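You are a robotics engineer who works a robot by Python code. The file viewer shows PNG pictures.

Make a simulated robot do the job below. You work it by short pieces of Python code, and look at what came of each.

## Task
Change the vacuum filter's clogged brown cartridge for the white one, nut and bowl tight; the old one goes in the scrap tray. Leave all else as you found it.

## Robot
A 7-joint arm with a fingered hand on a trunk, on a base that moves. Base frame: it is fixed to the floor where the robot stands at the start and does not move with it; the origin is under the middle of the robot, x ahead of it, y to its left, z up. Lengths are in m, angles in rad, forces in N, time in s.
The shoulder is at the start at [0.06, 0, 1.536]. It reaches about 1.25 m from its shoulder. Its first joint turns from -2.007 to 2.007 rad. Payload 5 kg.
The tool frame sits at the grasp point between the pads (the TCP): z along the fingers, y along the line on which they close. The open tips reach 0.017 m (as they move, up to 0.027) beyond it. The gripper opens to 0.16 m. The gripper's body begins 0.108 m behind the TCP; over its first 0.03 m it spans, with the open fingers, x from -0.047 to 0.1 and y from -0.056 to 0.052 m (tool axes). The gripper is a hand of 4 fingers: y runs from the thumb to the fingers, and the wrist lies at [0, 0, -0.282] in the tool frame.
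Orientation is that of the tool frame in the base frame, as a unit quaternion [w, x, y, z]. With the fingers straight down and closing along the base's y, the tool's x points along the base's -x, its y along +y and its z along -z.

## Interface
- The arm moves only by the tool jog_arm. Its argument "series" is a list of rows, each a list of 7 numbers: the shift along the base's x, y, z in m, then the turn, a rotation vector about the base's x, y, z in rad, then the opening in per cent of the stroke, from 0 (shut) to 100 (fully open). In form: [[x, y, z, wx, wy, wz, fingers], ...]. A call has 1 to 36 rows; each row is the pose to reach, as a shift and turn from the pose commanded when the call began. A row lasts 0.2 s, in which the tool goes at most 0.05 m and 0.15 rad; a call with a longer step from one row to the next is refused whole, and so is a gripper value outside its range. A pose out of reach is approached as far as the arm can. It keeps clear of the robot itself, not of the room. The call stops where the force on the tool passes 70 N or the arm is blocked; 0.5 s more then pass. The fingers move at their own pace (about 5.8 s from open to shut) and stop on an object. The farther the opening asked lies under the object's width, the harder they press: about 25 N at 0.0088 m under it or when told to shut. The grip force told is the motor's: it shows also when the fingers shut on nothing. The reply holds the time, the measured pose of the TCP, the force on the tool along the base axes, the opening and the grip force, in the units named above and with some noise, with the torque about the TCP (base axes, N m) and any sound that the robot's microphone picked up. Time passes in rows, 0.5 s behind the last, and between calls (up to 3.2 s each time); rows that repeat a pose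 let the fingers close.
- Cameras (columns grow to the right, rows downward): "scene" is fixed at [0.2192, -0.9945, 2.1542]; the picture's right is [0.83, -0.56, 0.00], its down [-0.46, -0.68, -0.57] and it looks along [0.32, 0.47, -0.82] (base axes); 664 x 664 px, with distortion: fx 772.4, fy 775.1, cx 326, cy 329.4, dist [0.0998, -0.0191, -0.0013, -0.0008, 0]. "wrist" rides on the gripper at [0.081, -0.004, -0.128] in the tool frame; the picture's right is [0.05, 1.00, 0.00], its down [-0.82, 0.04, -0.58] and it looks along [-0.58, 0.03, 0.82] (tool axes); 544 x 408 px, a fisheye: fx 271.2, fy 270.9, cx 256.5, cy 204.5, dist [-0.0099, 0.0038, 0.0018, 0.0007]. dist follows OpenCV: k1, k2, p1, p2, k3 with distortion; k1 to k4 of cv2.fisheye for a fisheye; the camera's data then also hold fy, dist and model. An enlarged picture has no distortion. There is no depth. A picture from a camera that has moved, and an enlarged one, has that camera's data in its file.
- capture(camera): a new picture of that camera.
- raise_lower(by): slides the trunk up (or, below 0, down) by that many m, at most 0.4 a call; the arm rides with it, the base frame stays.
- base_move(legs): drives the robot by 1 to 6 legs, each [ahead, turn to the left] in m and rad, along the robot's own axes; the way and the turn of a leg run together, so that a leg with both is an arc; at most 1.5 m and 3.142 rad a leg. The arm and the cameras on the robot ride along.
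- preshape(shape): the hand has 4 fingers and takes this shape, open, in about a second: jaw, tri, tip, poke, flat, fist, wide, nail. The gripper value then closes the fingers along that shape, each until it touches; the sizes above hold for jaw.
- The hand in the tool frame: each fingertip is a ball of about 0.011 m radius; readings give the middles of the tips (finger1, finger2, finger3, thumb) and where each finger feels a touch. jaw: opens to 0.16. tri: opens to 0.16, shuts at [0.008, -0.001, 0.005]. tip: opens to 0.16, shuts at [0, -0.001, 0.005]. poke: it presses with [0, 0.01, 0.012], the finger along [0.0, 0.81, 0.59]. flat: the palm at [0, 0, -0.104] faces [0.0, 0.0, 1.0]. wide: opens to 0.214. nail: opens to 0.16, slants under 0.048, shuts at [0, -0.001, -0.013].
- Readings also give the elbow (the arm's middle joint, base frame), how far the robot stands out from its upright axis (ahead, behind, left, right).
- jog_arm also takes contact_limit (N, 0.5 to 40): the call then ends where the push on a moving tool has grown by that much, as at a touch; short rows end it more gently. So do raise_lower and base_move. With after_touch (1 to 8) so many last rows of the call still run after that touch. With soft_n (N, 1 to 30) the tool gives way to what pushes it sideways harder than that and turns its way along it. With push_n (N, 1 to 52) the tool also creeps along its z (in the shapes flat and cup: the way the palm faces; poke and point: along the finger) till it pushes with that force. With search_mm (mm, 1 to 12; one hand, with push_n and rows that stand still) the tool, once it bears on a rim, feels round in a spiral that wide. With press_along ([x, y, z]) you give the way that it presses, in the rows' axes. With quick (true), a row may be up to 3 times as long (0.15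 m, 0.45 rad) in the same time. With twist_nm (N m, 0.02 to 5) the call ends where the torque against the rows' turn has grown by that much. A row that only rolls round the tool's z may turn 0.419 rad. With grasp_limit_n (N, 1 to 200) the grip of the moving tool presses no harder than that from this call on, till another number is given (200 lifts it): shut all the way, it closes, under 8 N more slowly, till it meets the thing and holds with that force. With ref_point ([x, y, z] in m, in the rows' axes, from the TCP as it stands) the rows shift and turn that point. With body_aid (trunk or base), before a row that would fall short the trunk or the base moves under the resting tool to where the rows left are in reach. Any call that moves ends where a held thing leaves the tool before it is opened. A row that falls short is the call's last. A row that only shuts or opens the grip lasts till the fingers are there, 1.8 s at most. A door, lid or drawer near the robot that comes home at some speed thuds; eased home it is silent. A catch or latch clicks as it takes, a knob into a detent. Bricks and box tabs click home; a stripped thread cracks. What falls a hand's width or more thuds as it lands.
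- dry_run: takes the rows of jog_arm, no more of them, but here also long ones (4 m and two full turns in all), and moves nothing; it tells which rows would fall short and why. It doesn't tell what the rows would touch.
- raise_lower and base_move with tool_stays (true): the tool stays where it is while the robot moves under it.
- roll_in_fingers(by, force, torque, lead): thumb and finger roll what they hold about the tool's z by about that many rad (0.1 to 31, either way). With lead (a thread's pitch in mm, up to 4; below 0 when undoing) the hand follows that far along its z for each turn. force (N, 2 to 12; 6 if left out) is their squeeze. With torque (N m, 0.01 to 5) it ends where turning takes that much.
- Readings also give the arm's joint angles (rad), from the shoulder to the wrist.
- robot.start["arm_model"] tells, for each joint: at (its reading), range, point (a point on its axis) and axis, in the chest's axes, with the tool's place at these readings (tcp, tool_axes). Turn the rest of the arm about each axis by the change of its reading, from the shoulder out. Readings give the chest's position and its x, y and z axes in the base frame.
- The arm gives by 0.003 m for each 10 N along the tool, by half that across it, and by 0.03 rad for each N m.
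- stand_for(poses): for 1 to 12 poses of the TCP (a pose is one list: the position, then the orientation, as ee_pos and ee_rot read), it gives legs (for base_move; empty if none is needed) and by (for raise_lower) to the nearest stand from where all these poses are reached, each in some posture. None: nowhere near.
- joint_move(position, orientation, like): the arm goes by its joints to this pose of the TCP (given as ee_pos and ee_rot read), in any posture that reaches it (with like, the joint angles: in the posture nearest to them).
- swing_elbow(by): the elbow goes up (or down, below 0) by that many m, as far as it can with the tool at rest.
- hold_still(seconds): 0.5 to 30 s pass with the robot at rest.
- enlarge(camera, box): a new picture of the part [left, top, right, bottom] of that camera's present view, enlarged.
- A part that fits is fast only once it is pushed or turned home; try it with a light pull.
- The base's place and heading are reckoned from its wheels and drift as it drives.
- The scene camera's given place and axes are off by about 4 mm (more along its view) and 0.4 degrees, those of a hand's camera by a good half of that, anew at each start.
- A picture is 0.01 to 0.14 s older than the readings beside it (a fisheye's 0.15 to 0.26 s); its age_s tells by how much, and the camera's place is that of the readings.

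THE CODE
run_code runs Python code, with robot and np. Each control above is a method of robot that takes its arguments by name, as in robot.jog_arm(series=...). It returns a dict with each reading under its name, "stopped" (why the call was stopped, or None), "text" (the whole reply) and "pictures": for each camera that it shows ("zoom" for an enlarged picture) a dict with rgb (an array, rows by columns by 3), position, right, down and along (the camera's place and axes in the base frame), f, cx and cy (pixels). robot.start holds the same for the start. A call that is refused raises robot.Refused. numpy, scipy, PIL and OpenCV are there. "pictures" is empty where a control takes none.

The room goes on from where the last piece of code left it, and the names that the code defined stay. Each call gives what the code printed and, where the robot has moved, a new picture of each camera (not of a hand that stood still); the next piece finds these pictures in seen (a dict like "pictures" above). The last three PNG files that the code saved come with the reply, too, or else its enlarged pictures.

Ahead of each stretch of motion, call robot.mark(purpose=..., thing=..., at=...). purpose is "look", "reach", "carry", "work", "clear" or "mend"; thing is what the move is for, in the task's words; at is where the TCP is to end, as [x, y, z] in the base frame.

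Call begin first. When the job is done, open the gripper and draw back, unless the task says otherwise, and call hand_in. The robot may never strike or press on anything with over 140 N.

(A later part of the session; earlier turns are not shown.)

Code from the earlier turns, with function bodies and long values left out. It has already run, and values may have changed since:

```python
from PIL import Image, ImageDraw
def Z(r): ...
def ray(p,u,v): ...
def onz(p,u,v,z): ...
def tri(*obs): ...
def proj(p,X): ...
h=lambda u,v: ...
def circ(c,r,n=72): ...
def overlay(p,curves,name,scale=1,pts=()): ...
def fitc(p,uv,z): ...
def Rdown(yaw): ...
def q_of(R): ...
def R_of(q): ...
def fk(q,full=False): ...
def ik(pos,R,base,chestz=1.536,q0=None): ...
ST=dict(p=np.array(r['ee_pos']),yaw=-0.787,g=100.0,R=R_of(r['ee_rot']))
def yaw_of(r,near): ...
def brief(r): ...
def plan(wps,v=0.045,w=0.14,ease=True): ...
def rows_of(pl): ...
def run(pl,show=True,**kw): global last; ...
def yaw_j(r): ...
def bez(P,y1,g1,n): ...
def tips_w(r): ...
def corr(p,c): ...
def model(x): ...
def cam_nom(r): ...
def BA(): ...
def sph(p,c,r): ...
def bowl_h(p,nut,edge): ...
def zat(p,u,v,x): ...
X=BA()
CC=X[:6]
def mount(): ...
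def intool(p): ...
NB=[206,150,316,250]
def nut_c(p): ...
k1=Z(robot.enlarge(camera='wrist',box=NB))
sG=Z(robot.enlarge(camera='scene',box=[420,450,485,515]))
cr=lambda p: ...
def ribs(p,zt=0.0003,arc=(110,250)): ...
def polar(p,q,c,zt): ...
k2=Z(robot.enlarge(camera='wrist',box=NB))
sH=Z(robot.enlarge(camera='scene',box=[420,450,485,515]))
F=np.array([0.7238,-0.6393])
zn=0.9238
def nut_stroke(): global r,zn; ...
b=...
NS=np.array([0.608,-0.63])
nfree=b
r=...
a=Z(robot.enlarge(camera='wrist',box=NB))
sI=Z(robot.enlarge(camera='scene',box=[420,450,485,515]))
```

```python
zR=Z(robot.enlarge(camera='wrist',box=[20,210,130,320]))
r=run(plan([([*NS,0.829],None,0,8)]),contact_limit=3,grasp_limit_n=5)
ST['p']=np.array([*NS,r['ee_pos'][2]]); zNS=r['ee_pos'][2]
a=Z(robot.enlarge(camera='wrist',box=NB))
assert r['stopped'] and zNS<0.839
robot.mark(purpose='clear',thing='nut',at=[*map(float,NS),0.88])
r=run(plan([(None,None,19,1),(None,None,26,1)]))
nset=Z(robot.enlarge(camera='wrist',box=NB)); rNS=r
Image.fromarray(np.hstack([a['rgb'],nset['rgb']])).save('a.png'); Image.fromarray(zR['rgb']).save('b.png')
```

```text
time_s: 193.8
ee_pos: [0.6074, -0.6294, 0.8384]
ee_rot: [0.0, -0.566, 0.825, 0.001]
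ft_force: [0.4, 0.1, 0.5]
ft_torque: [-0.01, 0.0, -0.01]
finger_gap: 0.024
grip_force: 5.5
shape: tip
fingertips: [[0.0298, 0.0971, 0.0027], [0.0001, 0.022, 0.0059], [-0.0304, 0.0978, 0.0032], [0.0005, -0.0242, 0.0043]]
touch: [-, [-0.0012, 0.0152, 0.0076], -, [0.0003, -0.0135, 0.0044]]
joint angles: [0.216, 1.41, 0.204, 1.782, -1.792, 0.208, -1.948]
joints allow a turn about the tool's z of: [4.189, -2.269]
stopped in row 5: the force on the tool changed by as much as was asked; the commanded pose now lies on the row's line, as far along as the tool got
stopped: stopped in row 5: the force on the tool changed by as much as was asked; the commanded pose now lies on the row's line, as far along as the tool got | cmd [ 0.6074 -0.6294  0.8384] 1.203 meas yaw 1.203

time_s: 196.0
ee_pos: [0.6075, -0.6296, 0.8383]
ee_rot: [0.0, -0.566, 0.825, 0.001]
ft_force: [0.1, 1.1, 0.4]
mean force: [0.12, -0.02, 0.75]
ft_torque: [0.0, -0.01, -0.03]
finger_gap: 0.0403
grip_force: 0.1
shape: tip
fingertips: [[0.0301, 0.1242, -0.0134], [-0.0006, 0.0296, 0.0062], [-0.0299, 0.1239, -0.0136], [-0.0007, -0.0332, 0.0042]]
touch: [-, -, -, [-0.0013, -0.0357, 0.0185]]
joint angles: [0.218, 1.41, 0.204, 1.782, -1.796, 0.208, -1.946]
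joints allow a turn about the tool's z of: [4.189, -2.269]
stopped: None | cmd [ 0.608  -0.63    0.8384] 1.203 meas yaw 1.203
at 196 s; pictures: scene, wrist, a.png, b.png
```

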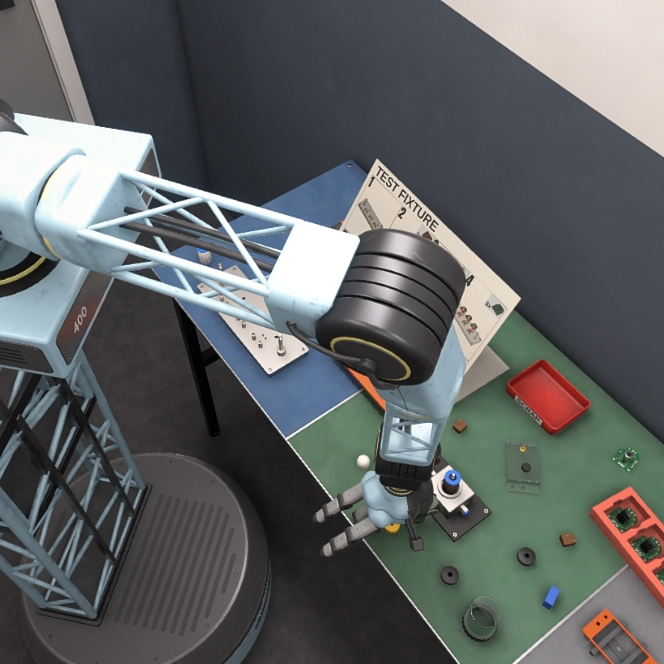

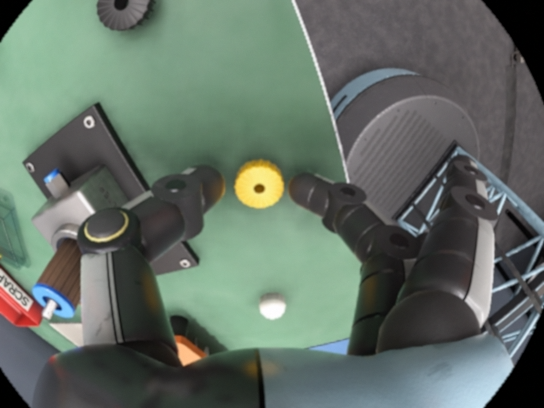

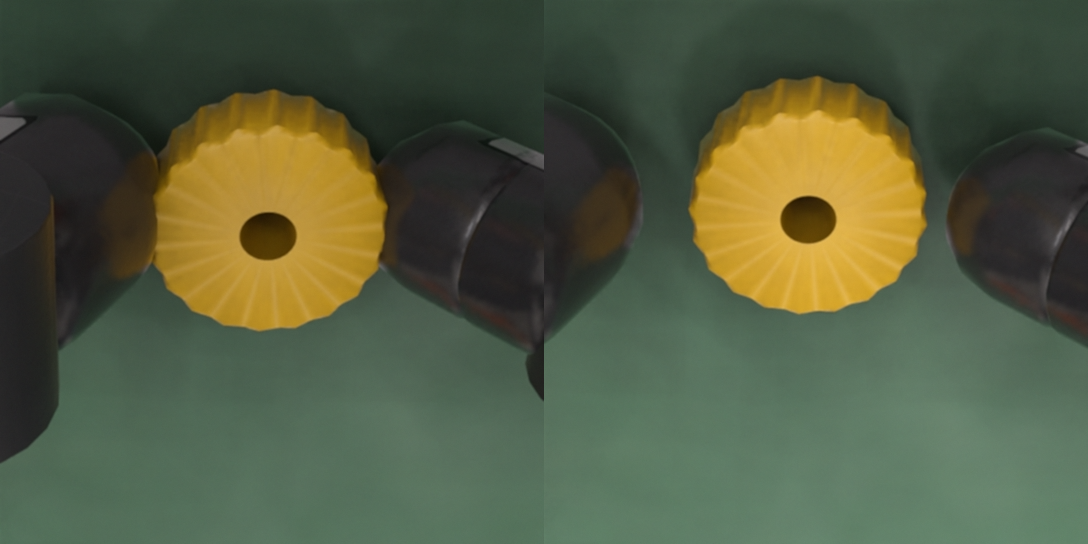

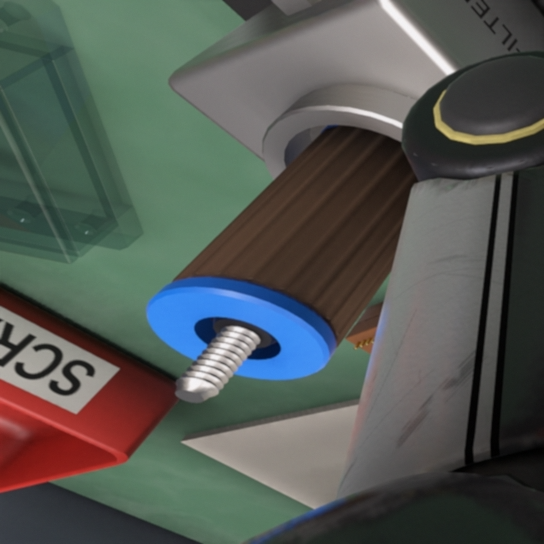

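```python
robot.mark(purpose='reach',thing='brown cartridge',at=[*map(float,F),0.902])
ST['yaw']=1.2
pl=[(np.array(p),1.2,g) for p,g in (([*NS,0.86],27),([*NS,0.90],28),([0.62,-0.631,0.935],28),([0.655,-0.634,0.956],28),([0.695,-0.637,0.96],28),([0.719,-0.639,0.954],28),([*F,0.942],27),([*F,0.925],26),([*F,0.91],25),([*F,0.902],24))]
r=run(pl)
CB=[186,110,336,250]
c0=Z(robot.enlarge(camera='wrist',box=CB))
TR=np.array([1.003,-0.612])
d=np.array([*TR,0.861])-ST['p']
print(robot.dry_run(series=[[0,0,0.07,0,0,0,0],[float(d[0]),float(d[1]),0.03,0,0,0,0],[*map(float,d),0,0,0,0]])['text'])
```

```text
time_s: 198.5
ee_pos: [0.7245, -0.6388, 0.9019]
ee_rot: [0.0, -0.566, 0.825, 0.001]
ft_force: [1.4, 0.6, 0.2]
ft_torque: [-0.01, 0.02, -0.02]
finger_gap: 0.0378
grip_force: 0.1
shape: tip
fingertips: [[0.03, 0.123, -0.0136], [-0.0006, 0.0296, 0.0062], [-0.0302, 0.1234, -0.0131], [0.0, -0.0322, 0.0053]]
joint angles: [0.211, 1.358, 0.387, 1.66, -1.23, 0.403, -2.482]
joints allow a turn about the tool's z of: [6.283, -0.524]
stopped: None | cmd [ 0.7238 -0.6393  0.902 ] 1.2 meas yaw 1.203

every row is in reach
fingertips at the last pose, as now bent (base frame): [[0.877, -0.595, 0.874], [0.975, -0.601, 0.855], [0.899, -0.539, 0.874], [1.032, -0.623, 0.856]]
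at 199 s; pictures: scene, wrist, 140_zoom.png
```

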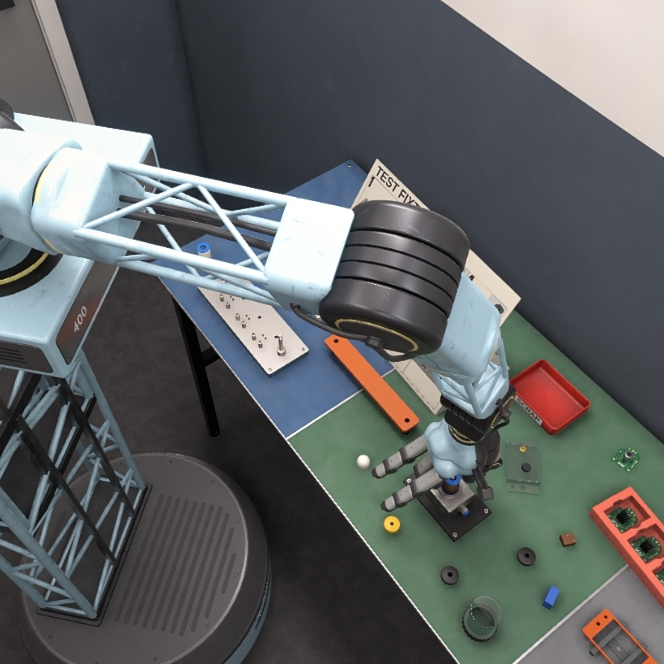

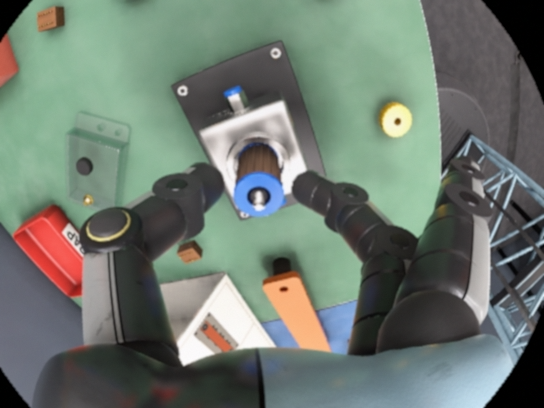

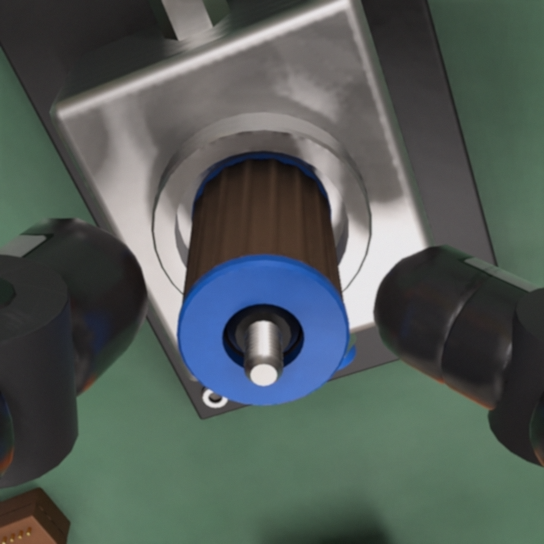

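```python
q=intool(c0)
for z in (-0.003,-0.0055,-0.008): print(z,fitc(q,[(178,335),(264,405),(350,335),(264,260),(205,385),(323,385)],z)[:2],fitc(q,[(223,338),(264,304),(305,338)],z)[:2])
for z in (-0.014,-0.016,-0.018): print('rod',onz(q,264,375,z))
print('nut spot',onz(corr(seen['wrist'],CC),398,121,0.8345))
r=run(plan([(None,None,0,1),(None,None,0,1)]),grasp_limit_n=12)
c1=Z(robot.enlarge(camera='wrist',box=CB))
assert r['grip_force']>8 and r['finger_gap']>0.02
robot.mark(purpose='carry',thing='brown cartridge',at=[*map(float,TR),0.862])
r=run(plan([([*F,0.912],None,0,2)]),contact_limit=10)
c2=Z(robot.enlarge(camera='wrist',box=CB))
Image.fromarray(np.hstack([c1['rgb'],c2['rgb']])).save('a.png')
```

```text
-0.003 (array([-0.0014,  0.0005]), np.float64(0.01414301782050305)) (array([-0.0019,  0.0005]), np.float64(0.006742648003385332))
-0.0055 (array([0.0003, 0.0004]), np.float64(0.0138616060302593)) (array([-0.0003,  0.0004]), np.float64(0.006608485643576564))
-0.008 (array([0.0019, 0.0003]), np.float64(0.013580194240015568)) (array([0.0014, 0.0003]), np.float64(0.0064743232837678084))
rod [-0.0013  0.0004 -0.014 ]
rod [ 0.0002  0.0003 -0.016 ]
rod [ 0.0016  0.0002 -0.018 ]
nut spot [ 0.6078 -0.6295  0.8345]
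time_s: 200.3
ee_pos: [0.7246, -0.6389, 0.9019]
ee_rot: [0.0, -0.566, 0.825, 0.001]
ft_force: [0.4, -1.0, -0.1]
mean force: [0.28, 0.08, 0.24]
ft_torque: [0.02, 0.0, -0.01]
finger_gap: 0.0218
grip_force: 12.0
shape: tip
fingertips: [[0.0303, 0.1075, -0.0017], [0.0003, 0.0208, 0.0056], [-0.0295, 0.106, -0.0008], [-0.0001, -0.0217, 0.0038]]
touch: [-, [0.0005, 0.0134, 0.0055], -, [0.0004, -0.0126, 0.0042]]
joint angles: [0.211, 1.358, 0.387, 1.66, -1.232, 0.403, -2.482]
joints allow a turn about the tool's z of: [6.283, -0.524]
stopped: None | cmd [ 0.7238 -0.6393  0.902 ] 1.2 meas yaw 1.203

time_s: 201.2
ee_pos: [0.724, -0.6392, 0.9125]
ee_rot: [0.0, -0.566, 0.825, 0.0]
ft_force: [-0.2, 0.0, 0.0]
ft_torque: [0.0, 0.0, 0.02]
finger_gap: 0.0217
grip_force: 12.0
shape: tip
fingertips: [[0.0305, 0.0952, 0.0042], [0.0003, 0.0208, 0.0056], [-0.0297, 0.0934, 0.0036], [-0.0001, -0.0217, 0.0038]]
touch: [-, [-0.0001, 0.0131, 0.0056], -, [0.0005, -0.012, 0.0042]]
joint angles: [0.216, 1.34, 0.394, 1.674, -1.225, 0.408, -2.485]
joints allow a turn about the tool's z of: [6.283, -0.524]
stopped: None | cmd [ 0.7238 -0.6393  0.912 ] 1.2 meas yaw 1.203
at 201 s; pictures: scene, wrist, a.png
```

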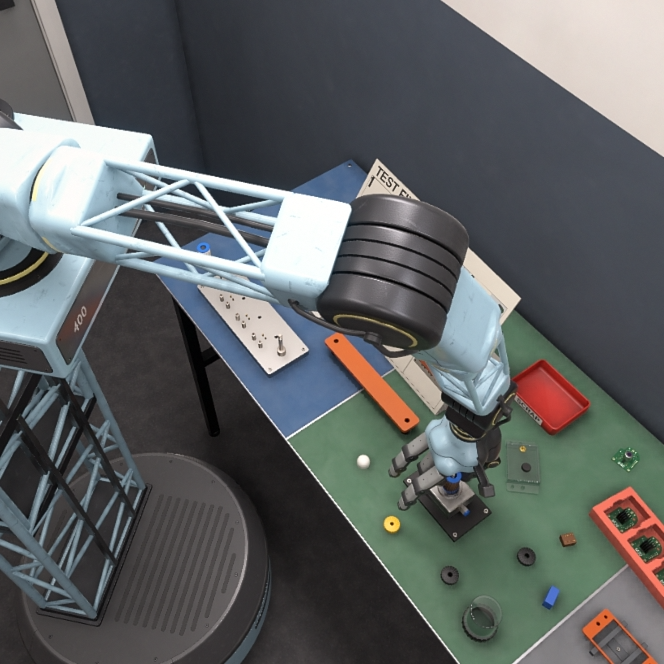

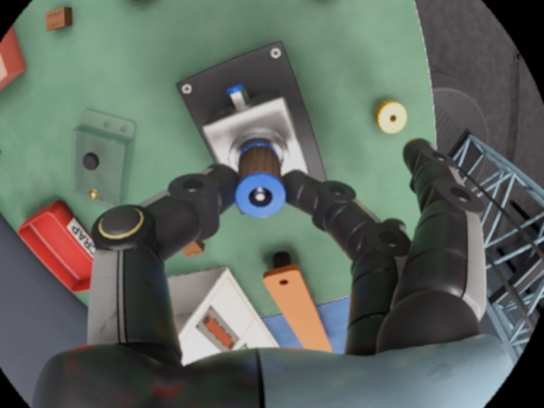

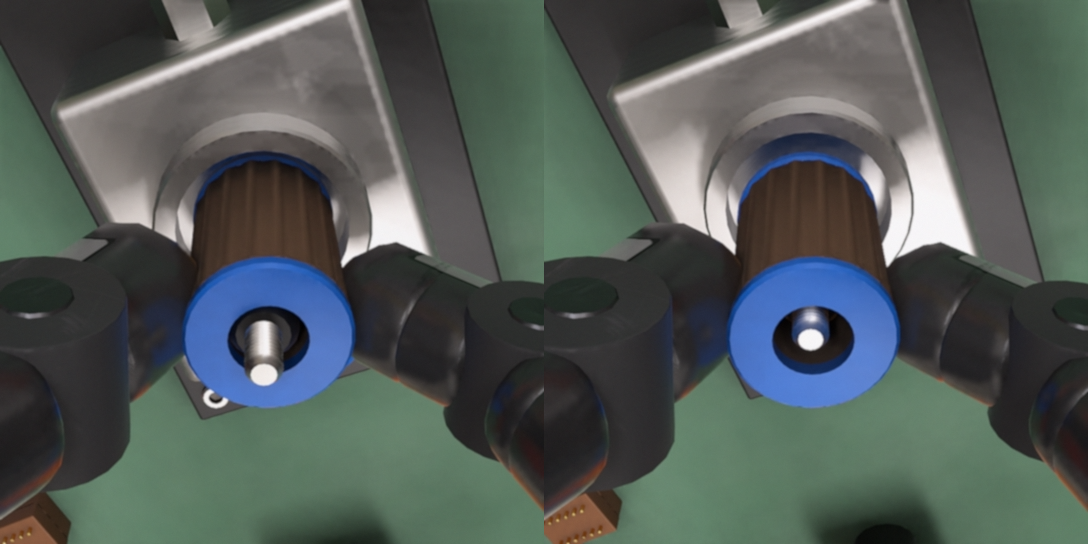

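```python
TR=np.array([1.007,-0.612])
pl=plan([([*F,0.975],None,0,4)])
sv=dict(ST); ST['p']=np.array([*F,0.975]); pl+=bez([[0.74,-0.64,1.01],[0.98,-0.65,1.02],[*TR,0.92]],1.25,0,11); ST.update(sv)
r=run(pl)
zT=Z(robot.enlarge(camera='wrist',box=[146,30,366,250]))
sJ=Z(robot.enlarge(camera='scene',box=[420,450,485,515]))
Image.fromarray(zT['rgb']).resize((1088,1088),Image.LANCZOS).save('a.png'); Image.fromarray(sJ['rgb']).save('b.png')
```

```text
time_s: 204.6
ee_pos: [1.006, -0.6114, 0.9189]
ee_rot: [0.001, -0.586, 0.81, 0.0]
ft_force: [-0.2, 0.3, 0.0]
ft_torque: [0.0, -0.02, 0.0]
finger_gap: 0.0217
grip_force: 12.5
shape: tip
fingertips: [[0.03, 0.0944, 0.0032], [0.0003, 0.0208, 0.0056], [-0.0297, 0.0934, 0.0036], [-0.0001, -0.0217, 0.0038]]
touch: [-, [-0.0001, 0.0127, 0.0059], -, [-0.0001, -0.0119, 0.0044]]
joint angles: [-0.066, 1.632, 0.679, 0.862, -0.935, 0.89, -2.885]
joints allow a turn about the tool's z of: [6.283, -0.175]
stopped: None | cmd [ 1.007 -0.612  0.92 ] 1.25 meas yaw 1.253
at 205 s; pictures: scene, wrist, a.png, b.png
```

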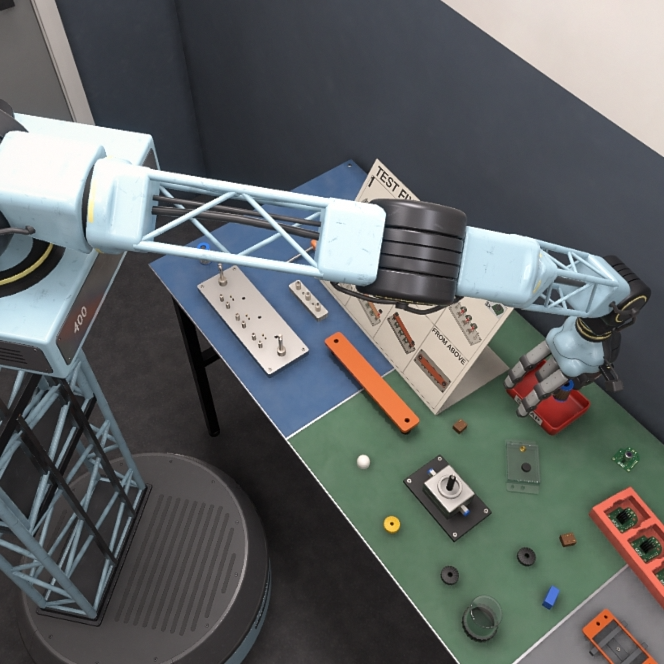

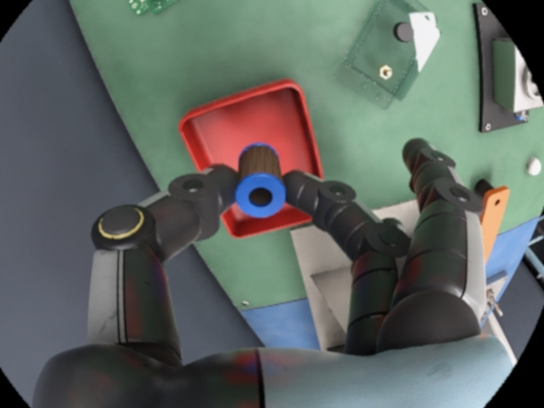

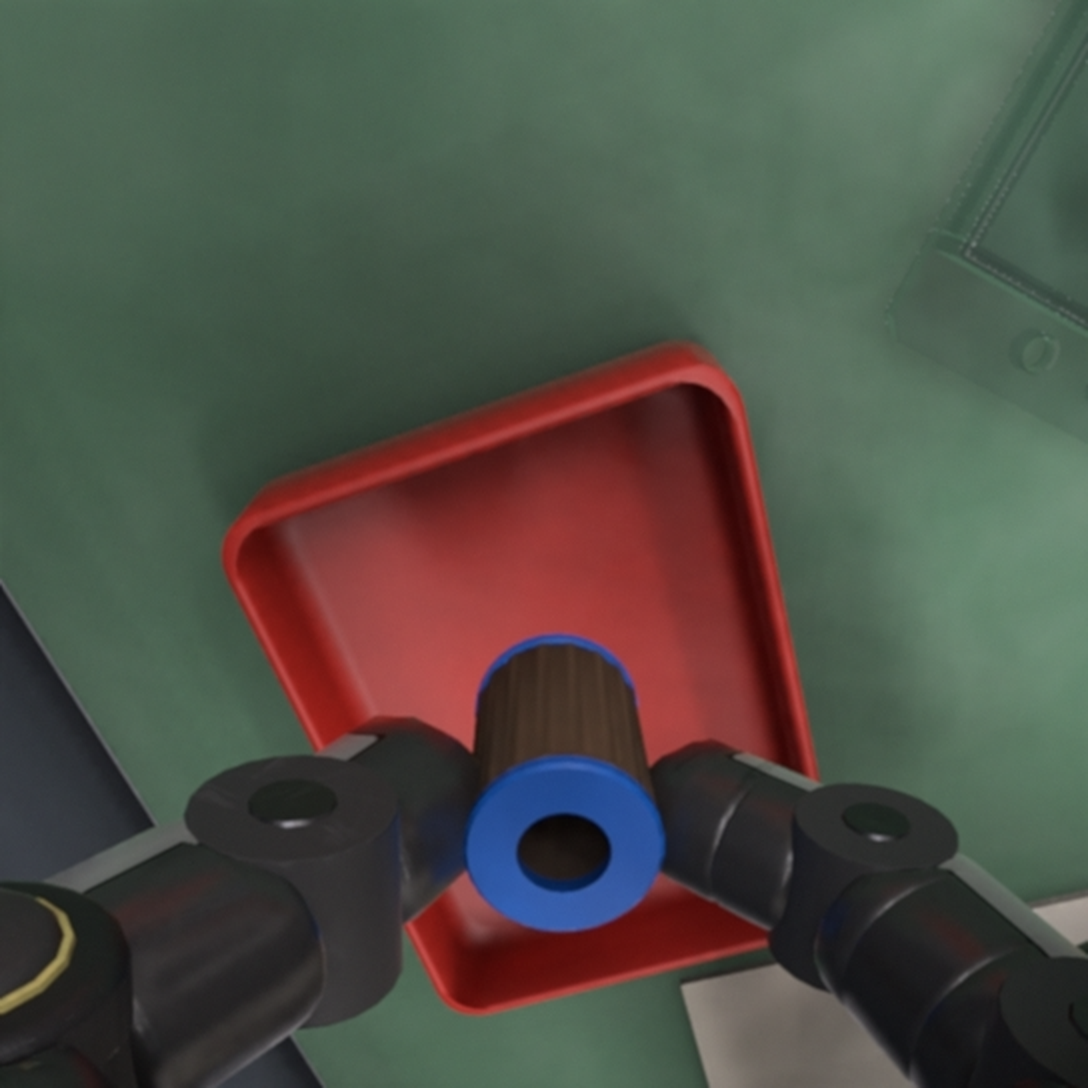

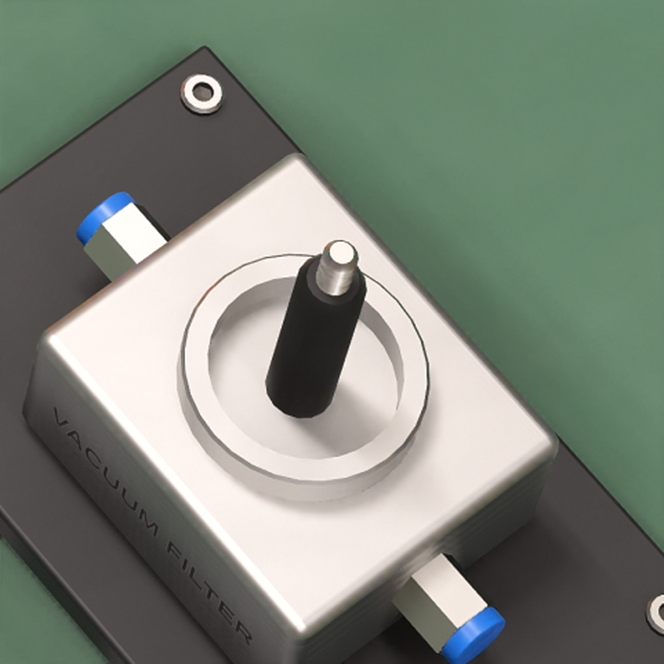

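```python
q=corr(zT,CC)
for uv in [(225,535),(730,370),(460,1012)]: print(onz(q,*h(*uv),0.85))
print('card base corner',onz(q,*h(681,985),0.82))
TR=np.array([1.008,-0.605])
r=run(plan([([*TR,0.875],None,0,2)]),show=False); print(r['ee_pos'],r['ft_force'],r['stopped'])
r=run(plan([([*TR,0.857],None,0,6)]),contact_limit=3,grasp_limit_n=5)
assert r['ee_pos'][2]<0.872
ST['p']=np.array([*TR,r['ee_pos'][2]]); ST['yaw']=1.25
robot.mark(purpose='clear',thing='brown cartridge',at=[*map(float,TR),0.93])
r=run(plan([(None,None,19,1),(None,None,26,1),([*TR,0.925],None,28,3)]))
robot.enlarge(camera='wrist',box=[146,30,366,250]);
```

```text
[ 1.0611 -0.6467  0.85  ]
[ 0.9661 -0.6497  0.85  ]
[ 1.0558 -0.5224  0.85  ]
card base corner [ 1.003  -0.4903  0.82  ]
[1.0077, -0.6043, 0.875] [0.7, -0.8, -0.5] None
time_s: 207.4
ee_pos: [1.0078, -0.6045, 0.8624]
ee_rot: [0.001, -0.586, 0.81, -0.001]
ft_force: [0.3, 0.0, 1.1]
ft_torque: [-0.02, -0.01, -0.03]
finger_gap: 0.0225
grip_force: 4.9
shape: tip
fingertips: [[0.0295, 0.0977, 0.003], [0.0003, 0.0208, 0.0056], [-0.0304, 0.0974, 0.0031], [0.0, -0.0229, 0.0037]]
touch: [-, [-0.0004, 0.0131, 0.0059], -, [-0.0002, -0.0126, 0.0039]]
joint angles: [-0.113, 1.744, 0.677, 0.716, -0.922, 0.881, -2.937]
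joints allow a turn about the tool's z of: [6.283, 0.0]
stopped in row 6: the force on the tool changed by as much as was asked; the commanded pose now lies on the row's line, as far along as the tool got
stopped: stopped in row 6: the force on the tool changed by as much as was asked; the commanded pose now lies on the row's line, as far along as the tool got | cmd [ 1.0078 -0.6045  0.8624] 1.253 meas yaw 1.253

time_s: 210.2
ee_pos: [1.0067, -0.6039, 0.9247]
ee_rot: [0.002, -0.586, 0.81, -0.001]
ft_force: [0.9, -0.3, -0.7]
ft_torque: [0.0, -0.01, -0.01]
finger_gap: 0.0452
grip_force: 0.0
shape: tip
fingertips: [[0.0293, 0.1222, -0.0116], [-0.0004, 0.0324, 0.0067], [-0.0306, 0.124, -0.0154], [0.0004, -0.0349, 0.0043]]
joint angles: [-0.073, 1.611, 0.658, 0.89, -0.918, 0.873, -2.871]
joints allow a turn about the tool's z of: [6.283, -0.175]
stopped: None | cmd [ 1.008 -0.605  0.925] 1.25 meas yaw 1.253
at 210 s; pictures: scene, wrist, 155_zoom.png
```

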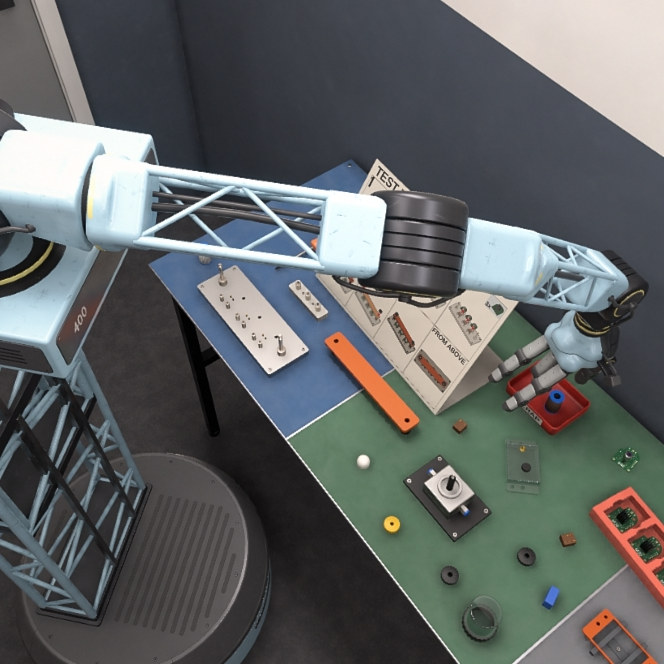

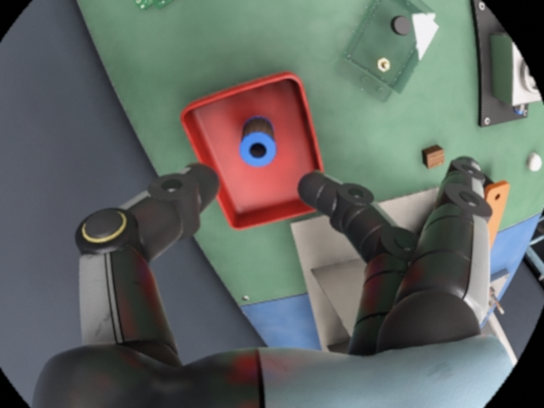

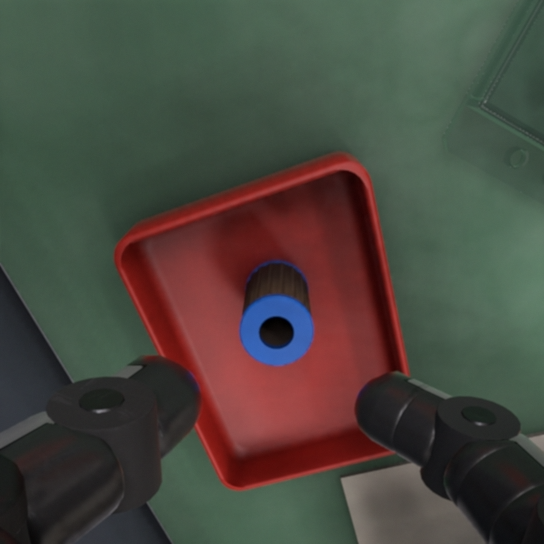

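```python
NC=np.array([0.628,0.094])
robot.mark(purpose='reach',thing='white cartridge',at=[*map(float,NC),0.859])
pl=bez([[0.97,-0.65,1.02],[0.62,-0.74,1.04],[0.66,-0.62,1.0],[0.76,-0.2,1.0],[0.64,0.09,1.02],[*NC,0.92]],1.25,30,28)
print(np.array([p for p,_,_ in pl]))
t=robot.dry_run(series=rows_of(pl))['text']; print(t)
```

```text
[[ 0.9978 -0.6133  0.9406]
 [ 0.9806 -0.6224  0.955 ]
 [ 0.958  -0.6315  0.9679]
 [ 0.9307 -0.6399  0.9793]
 [ 0.8994 -0.6465  0.9894]
 [ 0.8645 -0.6498  0.9981]
 [ 0.8268 -0.6471  1.0052]
 [ 0.789  -0.6343  1.0102]
 [ 0.7563 -0.6082  1.0127]
 [ 0.7329 -0.5716  1.0131]
 [ 0.7178 -0.5297  1.0123]
 [ 0.708  -0.4852  1.011 ]
 [ 0.7015 -0.4396  1.0095]
 [ 0.697  -0.3935  1.0079]
 [ 0.6936 -0.3472  1.0062]
 [ 0.6907 -0.3012  1.0044]
 [ 0.688  -0.2558  1.0024]
 [ 0.685  -0.2113  1.0002]
 [ 0.6816 -0.1679  0.9977]
 [ 0.6777 -0.1261  0.9948]
 [ 0.673  -0.0861  0.9913]
 [ 0.6676 -0.0483  0.987 ]
 [ 0.6614 -0.0131  0.9817]
 [ 0.6545  0.0191  0.9751]
 [ 0.6471  0.0477  0.9664]
 [ 0.6393  0.0714  0.9548]
 [ 0.6322  0.0881  0.9389]
 [ 0.628   0.094   0.92  ]]
every row is in reach
fingertips at the last pose, as now bent (base frame): [[0.502, 0.104, 0.932], [0.596, 0.105, 0.914], [0.519, 0.162, 0.935], [0.661, 0.083, 0.916]]
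at 210 s; pictures: scene, wrist
```

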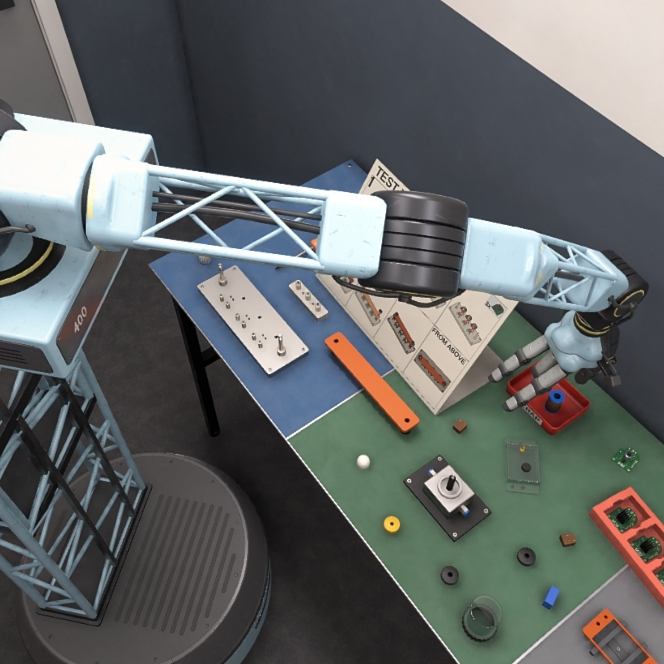

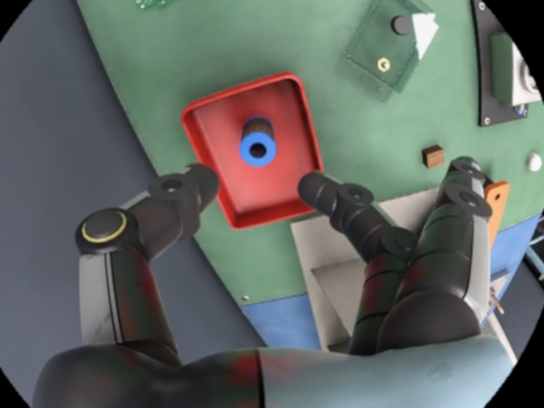

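```python
r=run(pl); rN=r
zN=Z(robot.enlarge(camera='wrist',box=[196,85,316,205]))
```

```text
time_s: 216.3
ee_pos: [0.6266, 0.096, 0.9192]
ee_rot: [0.001, -0.586, 0.811, -0.001]
ft_force: [0.2, -0.1, -0.1]
ft_torque: [-0.04, 0.02, 0.0]
finger_gap: 0.0468
grip_force: 0.0
shape: tip
fingertips: [[0.0304, 0.1216, -0.0134], [0.0, 0.0342, 0.0055], [-0.0306, 0.124, -0.0154], [0.0002, -0.0365, 0.0044]]
joint angles: [-0.817, 1.504, 0.745, 1.948, -1.873, 0.787, -0.749]
joints allow a turn about the tool's z of: [2.793, -3.665]
stopped: None | cmd [0.628 0.094 0.92 ] 1.25 meas yaw 1.251
at 216 s; pictures: scene, wrist, 160_zoom.png
```

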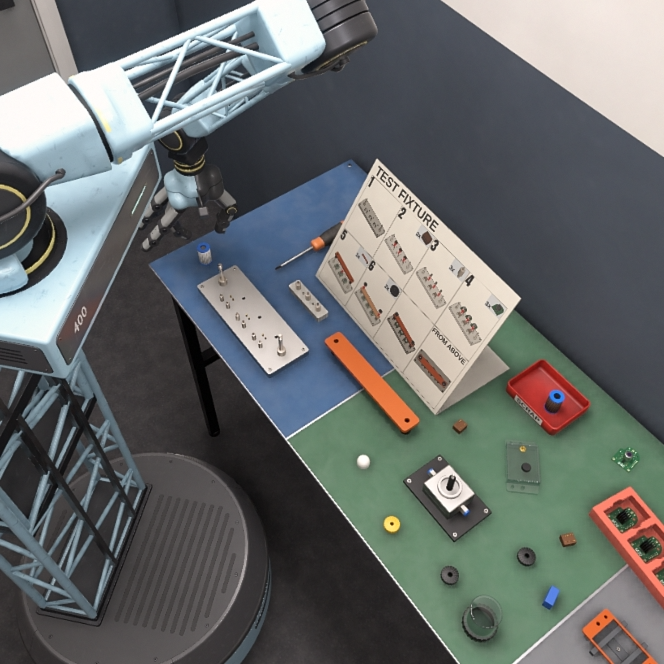

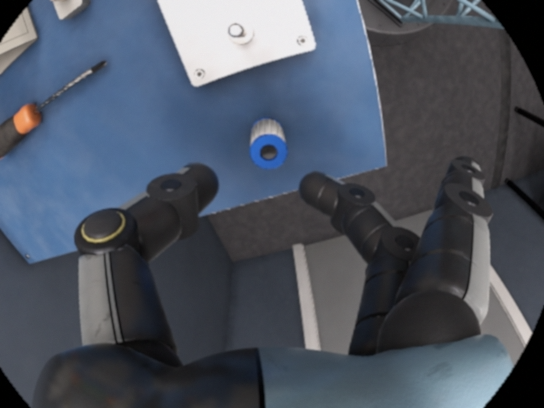

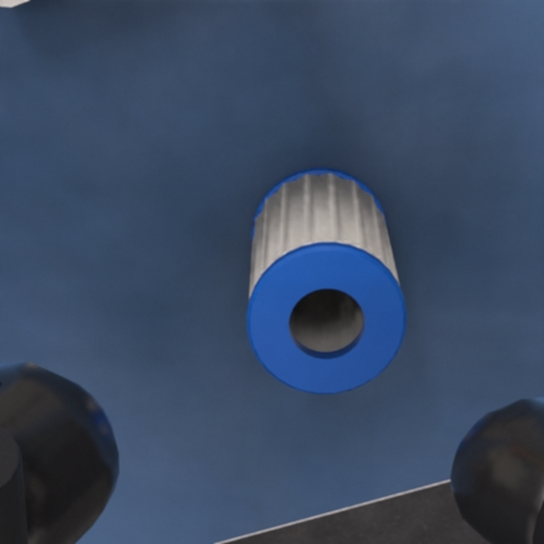

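```python
q=intool(zN)
for z in (0.051,0.0545,0.058): print(z,fitc(q,[(289,323),(326,288.5),(364,323),(326,358)],z)[:2],fitc(q,[(247,320),(326,393.5),(406,318)],z+0.0006)[:2])
c=fitc(q,[(289,323),(326,288.5),(364,323),(326,358)],0.0545)[0]
off=Rdown(1.25).apply([c[0],c[1]-0.0005,0]); print(off)
NC=NC+off[:2]
r=run(plan([([*NC,0.89],None,27,2),([*NC,0.861],None,25,2)]))
d0=Z(robot.enlarge(camera='wrist',box=CB))
Image.fromarray(np.hstack([c0['rgb'],d0['rgb']])).save('a.png')
```

```text
0.051 (array([0.0013, 0.0077]), np.float64(0.006433290298646927)) (array([0.0013, 0.0078]), np.float64(0.013682811065731703))
0.0545 (array([-0.0002,  0.008 ]), np.float64(0.006558630341209156)) (array([-0.0002,  0.008 ]), np.float64(0.013948506391537423))
0.058 (array([-0.0018,  0.0083]), np.float64(0.006683970383771366)) (array([-0.0018,  0.0083]), np.float64(0.014214201717343111))
[-0.007   0.0026  0.    ]
time_s: 217.5
ee_pos: [0.6205, 0.0965, 0.8586]
ee_rot: [0.001, -0.586, 0.81, -0.001]
ft_force: [-0.1, 0.0, 0.1]
ft_torque: [-0.01, 0.02, 0.0]
finger_gap: 0.0412
grip_force: 0.0
shape: tip
fingertips: [[0.0302, 0.1242, -0.0134], [0.0001, 0.0298, 0.0054], [-0.0301, 0.1199, -0.011], [-0.0005, -0.0324, 0.0041]]
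joint angles: [-0.846, 1.607, 0.703, 1.859, -1.946, 0.768, -0.726]
joints allow a turn about the tool's z of: [1.745, -3.665]
stopped: None | cmd [0.621  0.0966 0.861 ] 1.25 meas yaw 1.253
at 218 s; pictures: scene, wrist, a.png
```

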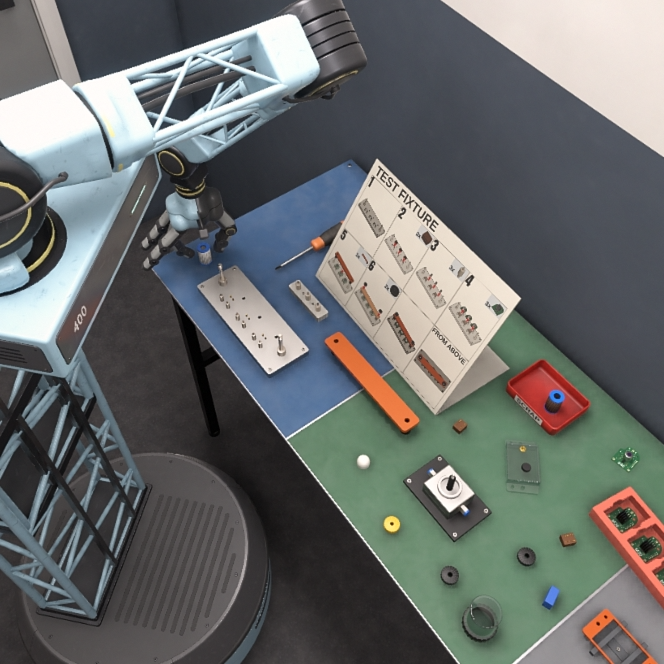

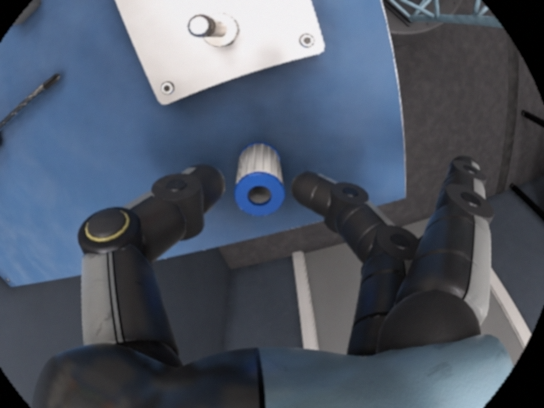

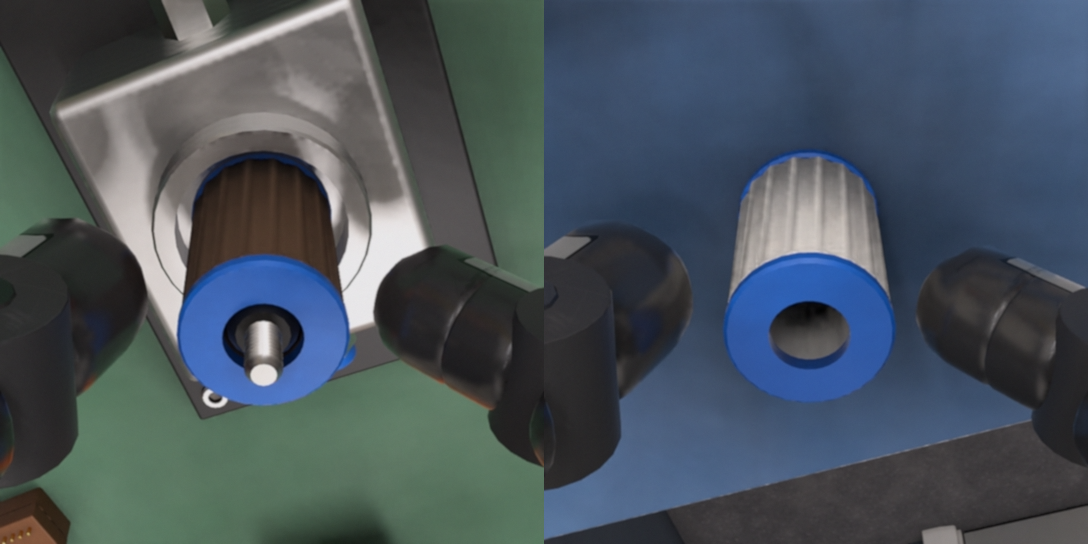

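```python
r=run(plan([(None,None,0,1),(None,None,0,1)]),grasp_limit_n=12)
d1=Z(robot.enlarge(camera='wrist',box=CB))
assert r['grip_force']>8 and r['finger_gap']>0.02
robot.mark(purpose='carry',thing='white cartridge',at=[*map(float,F),0.903])
pl=plan([([*NC,0.875],None,0,1),([*NC,0.90],None,0,1)])
sv=dict(ST); ST['p']=np.array([*NC,0.90]); pl+=bez([[*NC,1.06],[0.68,-0.05,1.0],[0.72,-0.6,1.02],[*F,1.01],[*F,0.972]],1.2,0,22); ST.update(sv)
print(np.array([p for p,_,_ in pl])[[2,3,4,5,6,7,-4,-3,-2,-1]])
r=run(pl); rG=r
d2=Z(robot.enlarge(camera='wrist',box=CB))
zG=Z(robot.enlarge(camera='wrist',box=[156,30,356,230]))
Image.fromarray(np.hstack([d1['rgb'],d2['rgb']])).save('a.png')
overlay(corr(zG,CC),[],'b.png',2,pts=model(X)[:4])
sK=Z(robot.enlarge(camera='scene',box=[420,440,495,515])); Image.fromarray(sK['rgb']).save('c.png')
```

```text
time_s: 219.5
ee_pos: [0.6194, 0.0972, 0.8604]
ee_rot: [0.002, -0.586, 0.81, 0.0]
ft_force: [0.2, 0.4, 0.2]
mean force: [-0.02, 0.02, 0.09]
ft_torque: [0.03, 0.0, -0.03]
finger_gap: 0.0243
grip_force: 12.1
shape: tip
fingertips: [[0.0298, 0.1061, -0.0015], [0.0005, 0.0214, 0.0058], [-0.0297, 0.1047, -0.0007], [0.0005, -0.0228, 0.0036]]
touch: [-, [0.0017, 0.0124, 0.0043], -, [-0.0017, -0.0147, 0.0045]]
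joint angles: [-0.846, 1.606, 0.703, 1.861, -1.946, 0.766, -0.726]
joints allow a turn about the tool's z of: [1.745, -3.665]
stopped: None | cmd [0.621  0.0966 0.861 ] 1.25 meas yaw 1.253

[[ 0.6214  0.0953  0.9209]
 [ 0.6235  0.0889  0.9455]
 [ 0.6282  0.072   0.9692]
 [ 0.6348  0.0443  0.9863]
 [ 0.642   0.0101  0.9971]
 [ 0.6493 -0.028   1.0038]
 [ 0.7183 -0.5764  1.0022]
 [ 0.7209 -0.6056  0.9976]
 [ 0.723  -0.6296  0.9893]
 [ 0.7238 -0.6393  0.972 ]]
time_s: 224.8
ee_pos: [0.7232, -0.6381, 0.9732]
ee_rot: [0.001, -0.564, 0.826, -0.001]
ft_force: [-0.1, 0.0, -0.9]
ft_torque: [0.03, -0.02, -0.03]
finger_gap: 0.0243
grip_force: 12.1
shape: tip
fingertips: [[0.0302, 0.0956, 0.0035], [0.0005, 0.0214, 0.0058], [-0.0303, 0.0955, 0.0058], [0.0005, -0.0228, 0.0036]]
touch: [-, [0.0008, 0.0124, 0.0054], -, [-0.002, -0.014, 0.0038]]
joint angles: [0.262, 1.239, 0.45, 1.761, -1.203, 0.456, -2.496]
joints allow a turn about the tool's z of: [6.283, -0.524]
stopped: None | cmd [ 0.7238 -0.6393  0.972 ] 1.2 meas yaw 1.198
at 225 s; pictures: scene, wrist, a.png, b.png, c.png
```

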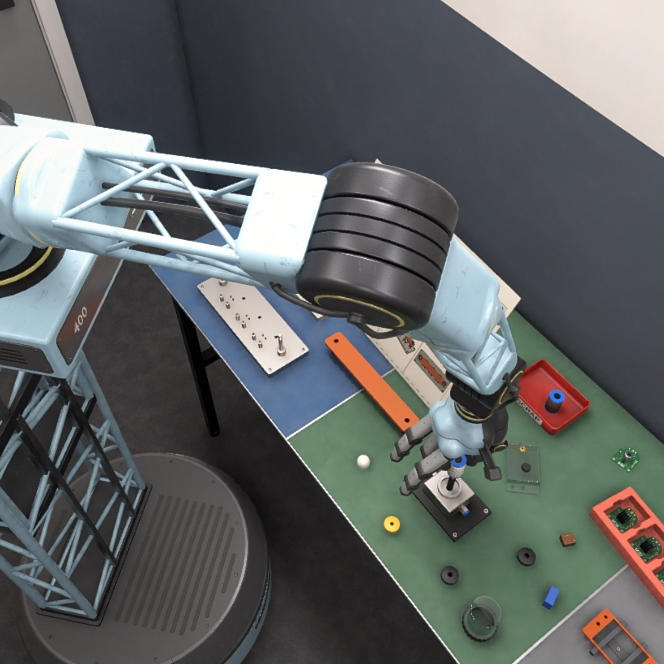

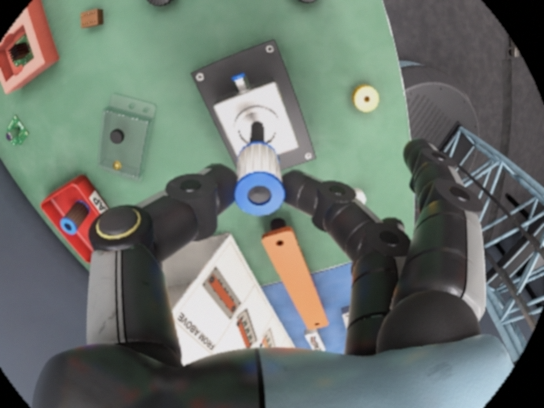

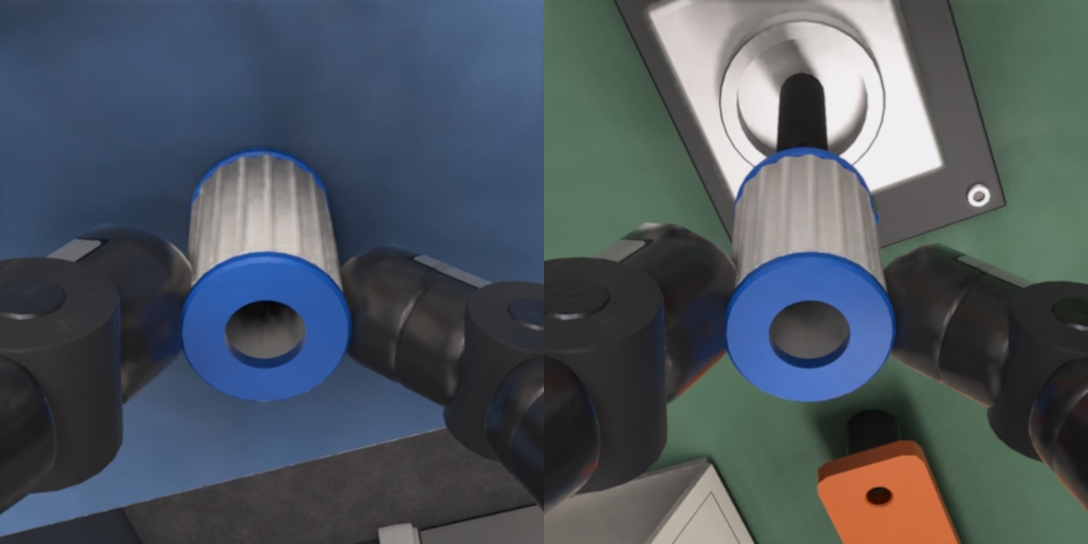

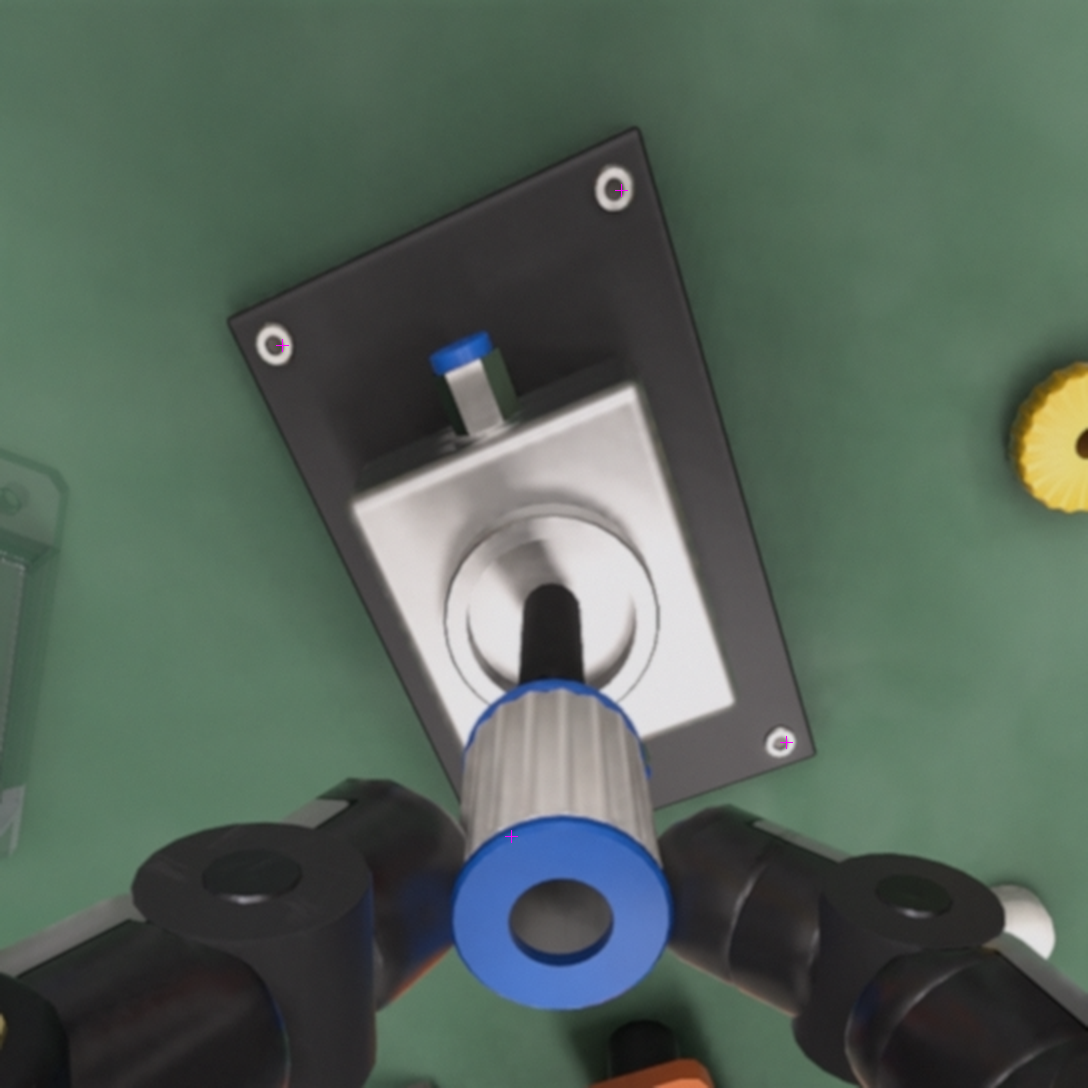

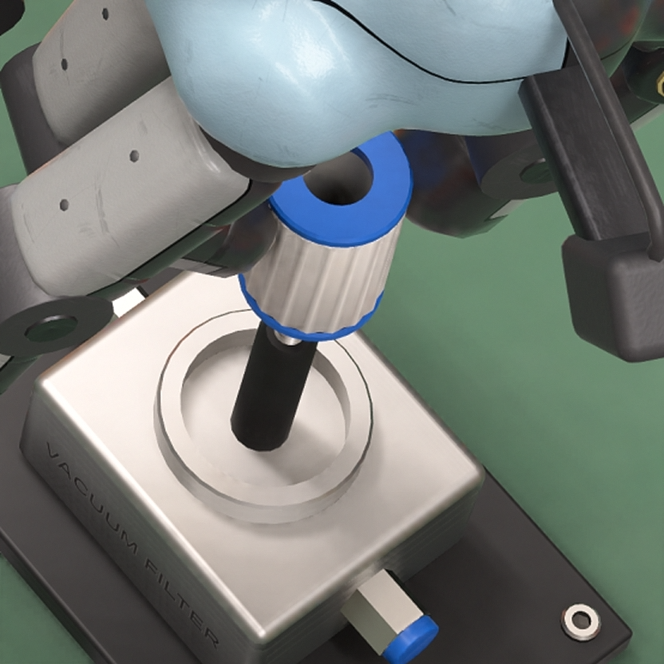

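```python
def tool_pos(p,obs,R):
    """TCP position from plate screws seen in p, given the tool's orientation"""
    q=intool(p); P=model(X); A=np.zeros((3,3)); b=np.zeros(3)
    for i,uv in obs:
        o,d=ray(q,*uv); o=R.apply(o); d=R.apply(d); M=np.eye(3)-np.outer(d,d); A+=M; b+=M@(P[i]-o)
    return np.linalg.solve(A,b)
Rg=R_of(rG['ee_rot'])
tp=tool_pos(zG,[(1,h(274.5,344)),(2,h(614,188)),(3,h(780.5,742))],Rg); print('tcp',tp,'axis',X[6:8])
q=intool(d2)
for z in (-0.005,): print('top',fitc(q,[(225,334),(265,300),(306,334),(265,367)],z)[:2])
for z in (0.039,0.040,0.041):
    c,rad,_=fitc(q,[(190,212),(207,170),(261,147),(312,168),(332,212)],z); print('bottom',z,c,rad,tp+Rg.apply([*c,z]))
q=intool(d1); print('bottom on bench',fitc(q,[(190,215),(207,173),(260,151),(311,171),(331,215)],0.04)[:2])
overlay(intool(d2),[circ([0.0005,0.0005,-0.005],0.014),circ([0.0005,0.0005,0.040],0.014)],'a.png',2)
```

```text
tcp [ 0.7238 -0.6384  0.9733] axis [ 0.7243 -0.6391]
top (array([0.0003, 0.0006]), np.float64(0.006492330579436051))
bottom 0.039 [0.0001 0.0001] 0.014223155228607587 [ 0.7237 -0.6385  0.9343]
bottom 0.04 [-0.0004  0.0001] 0.014307996934786484 [ 0.7239 -0.6381  0.9333]
bottom 0.041 [-0.0008  0.0002] 0.014392838640965386 [ 0.724  -0.6376  0.9323]
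bottom on bench (array([-0.0011,  0.0001]), np.float64(0.01425334046111535))
at 225 s; pictures: a.png
```

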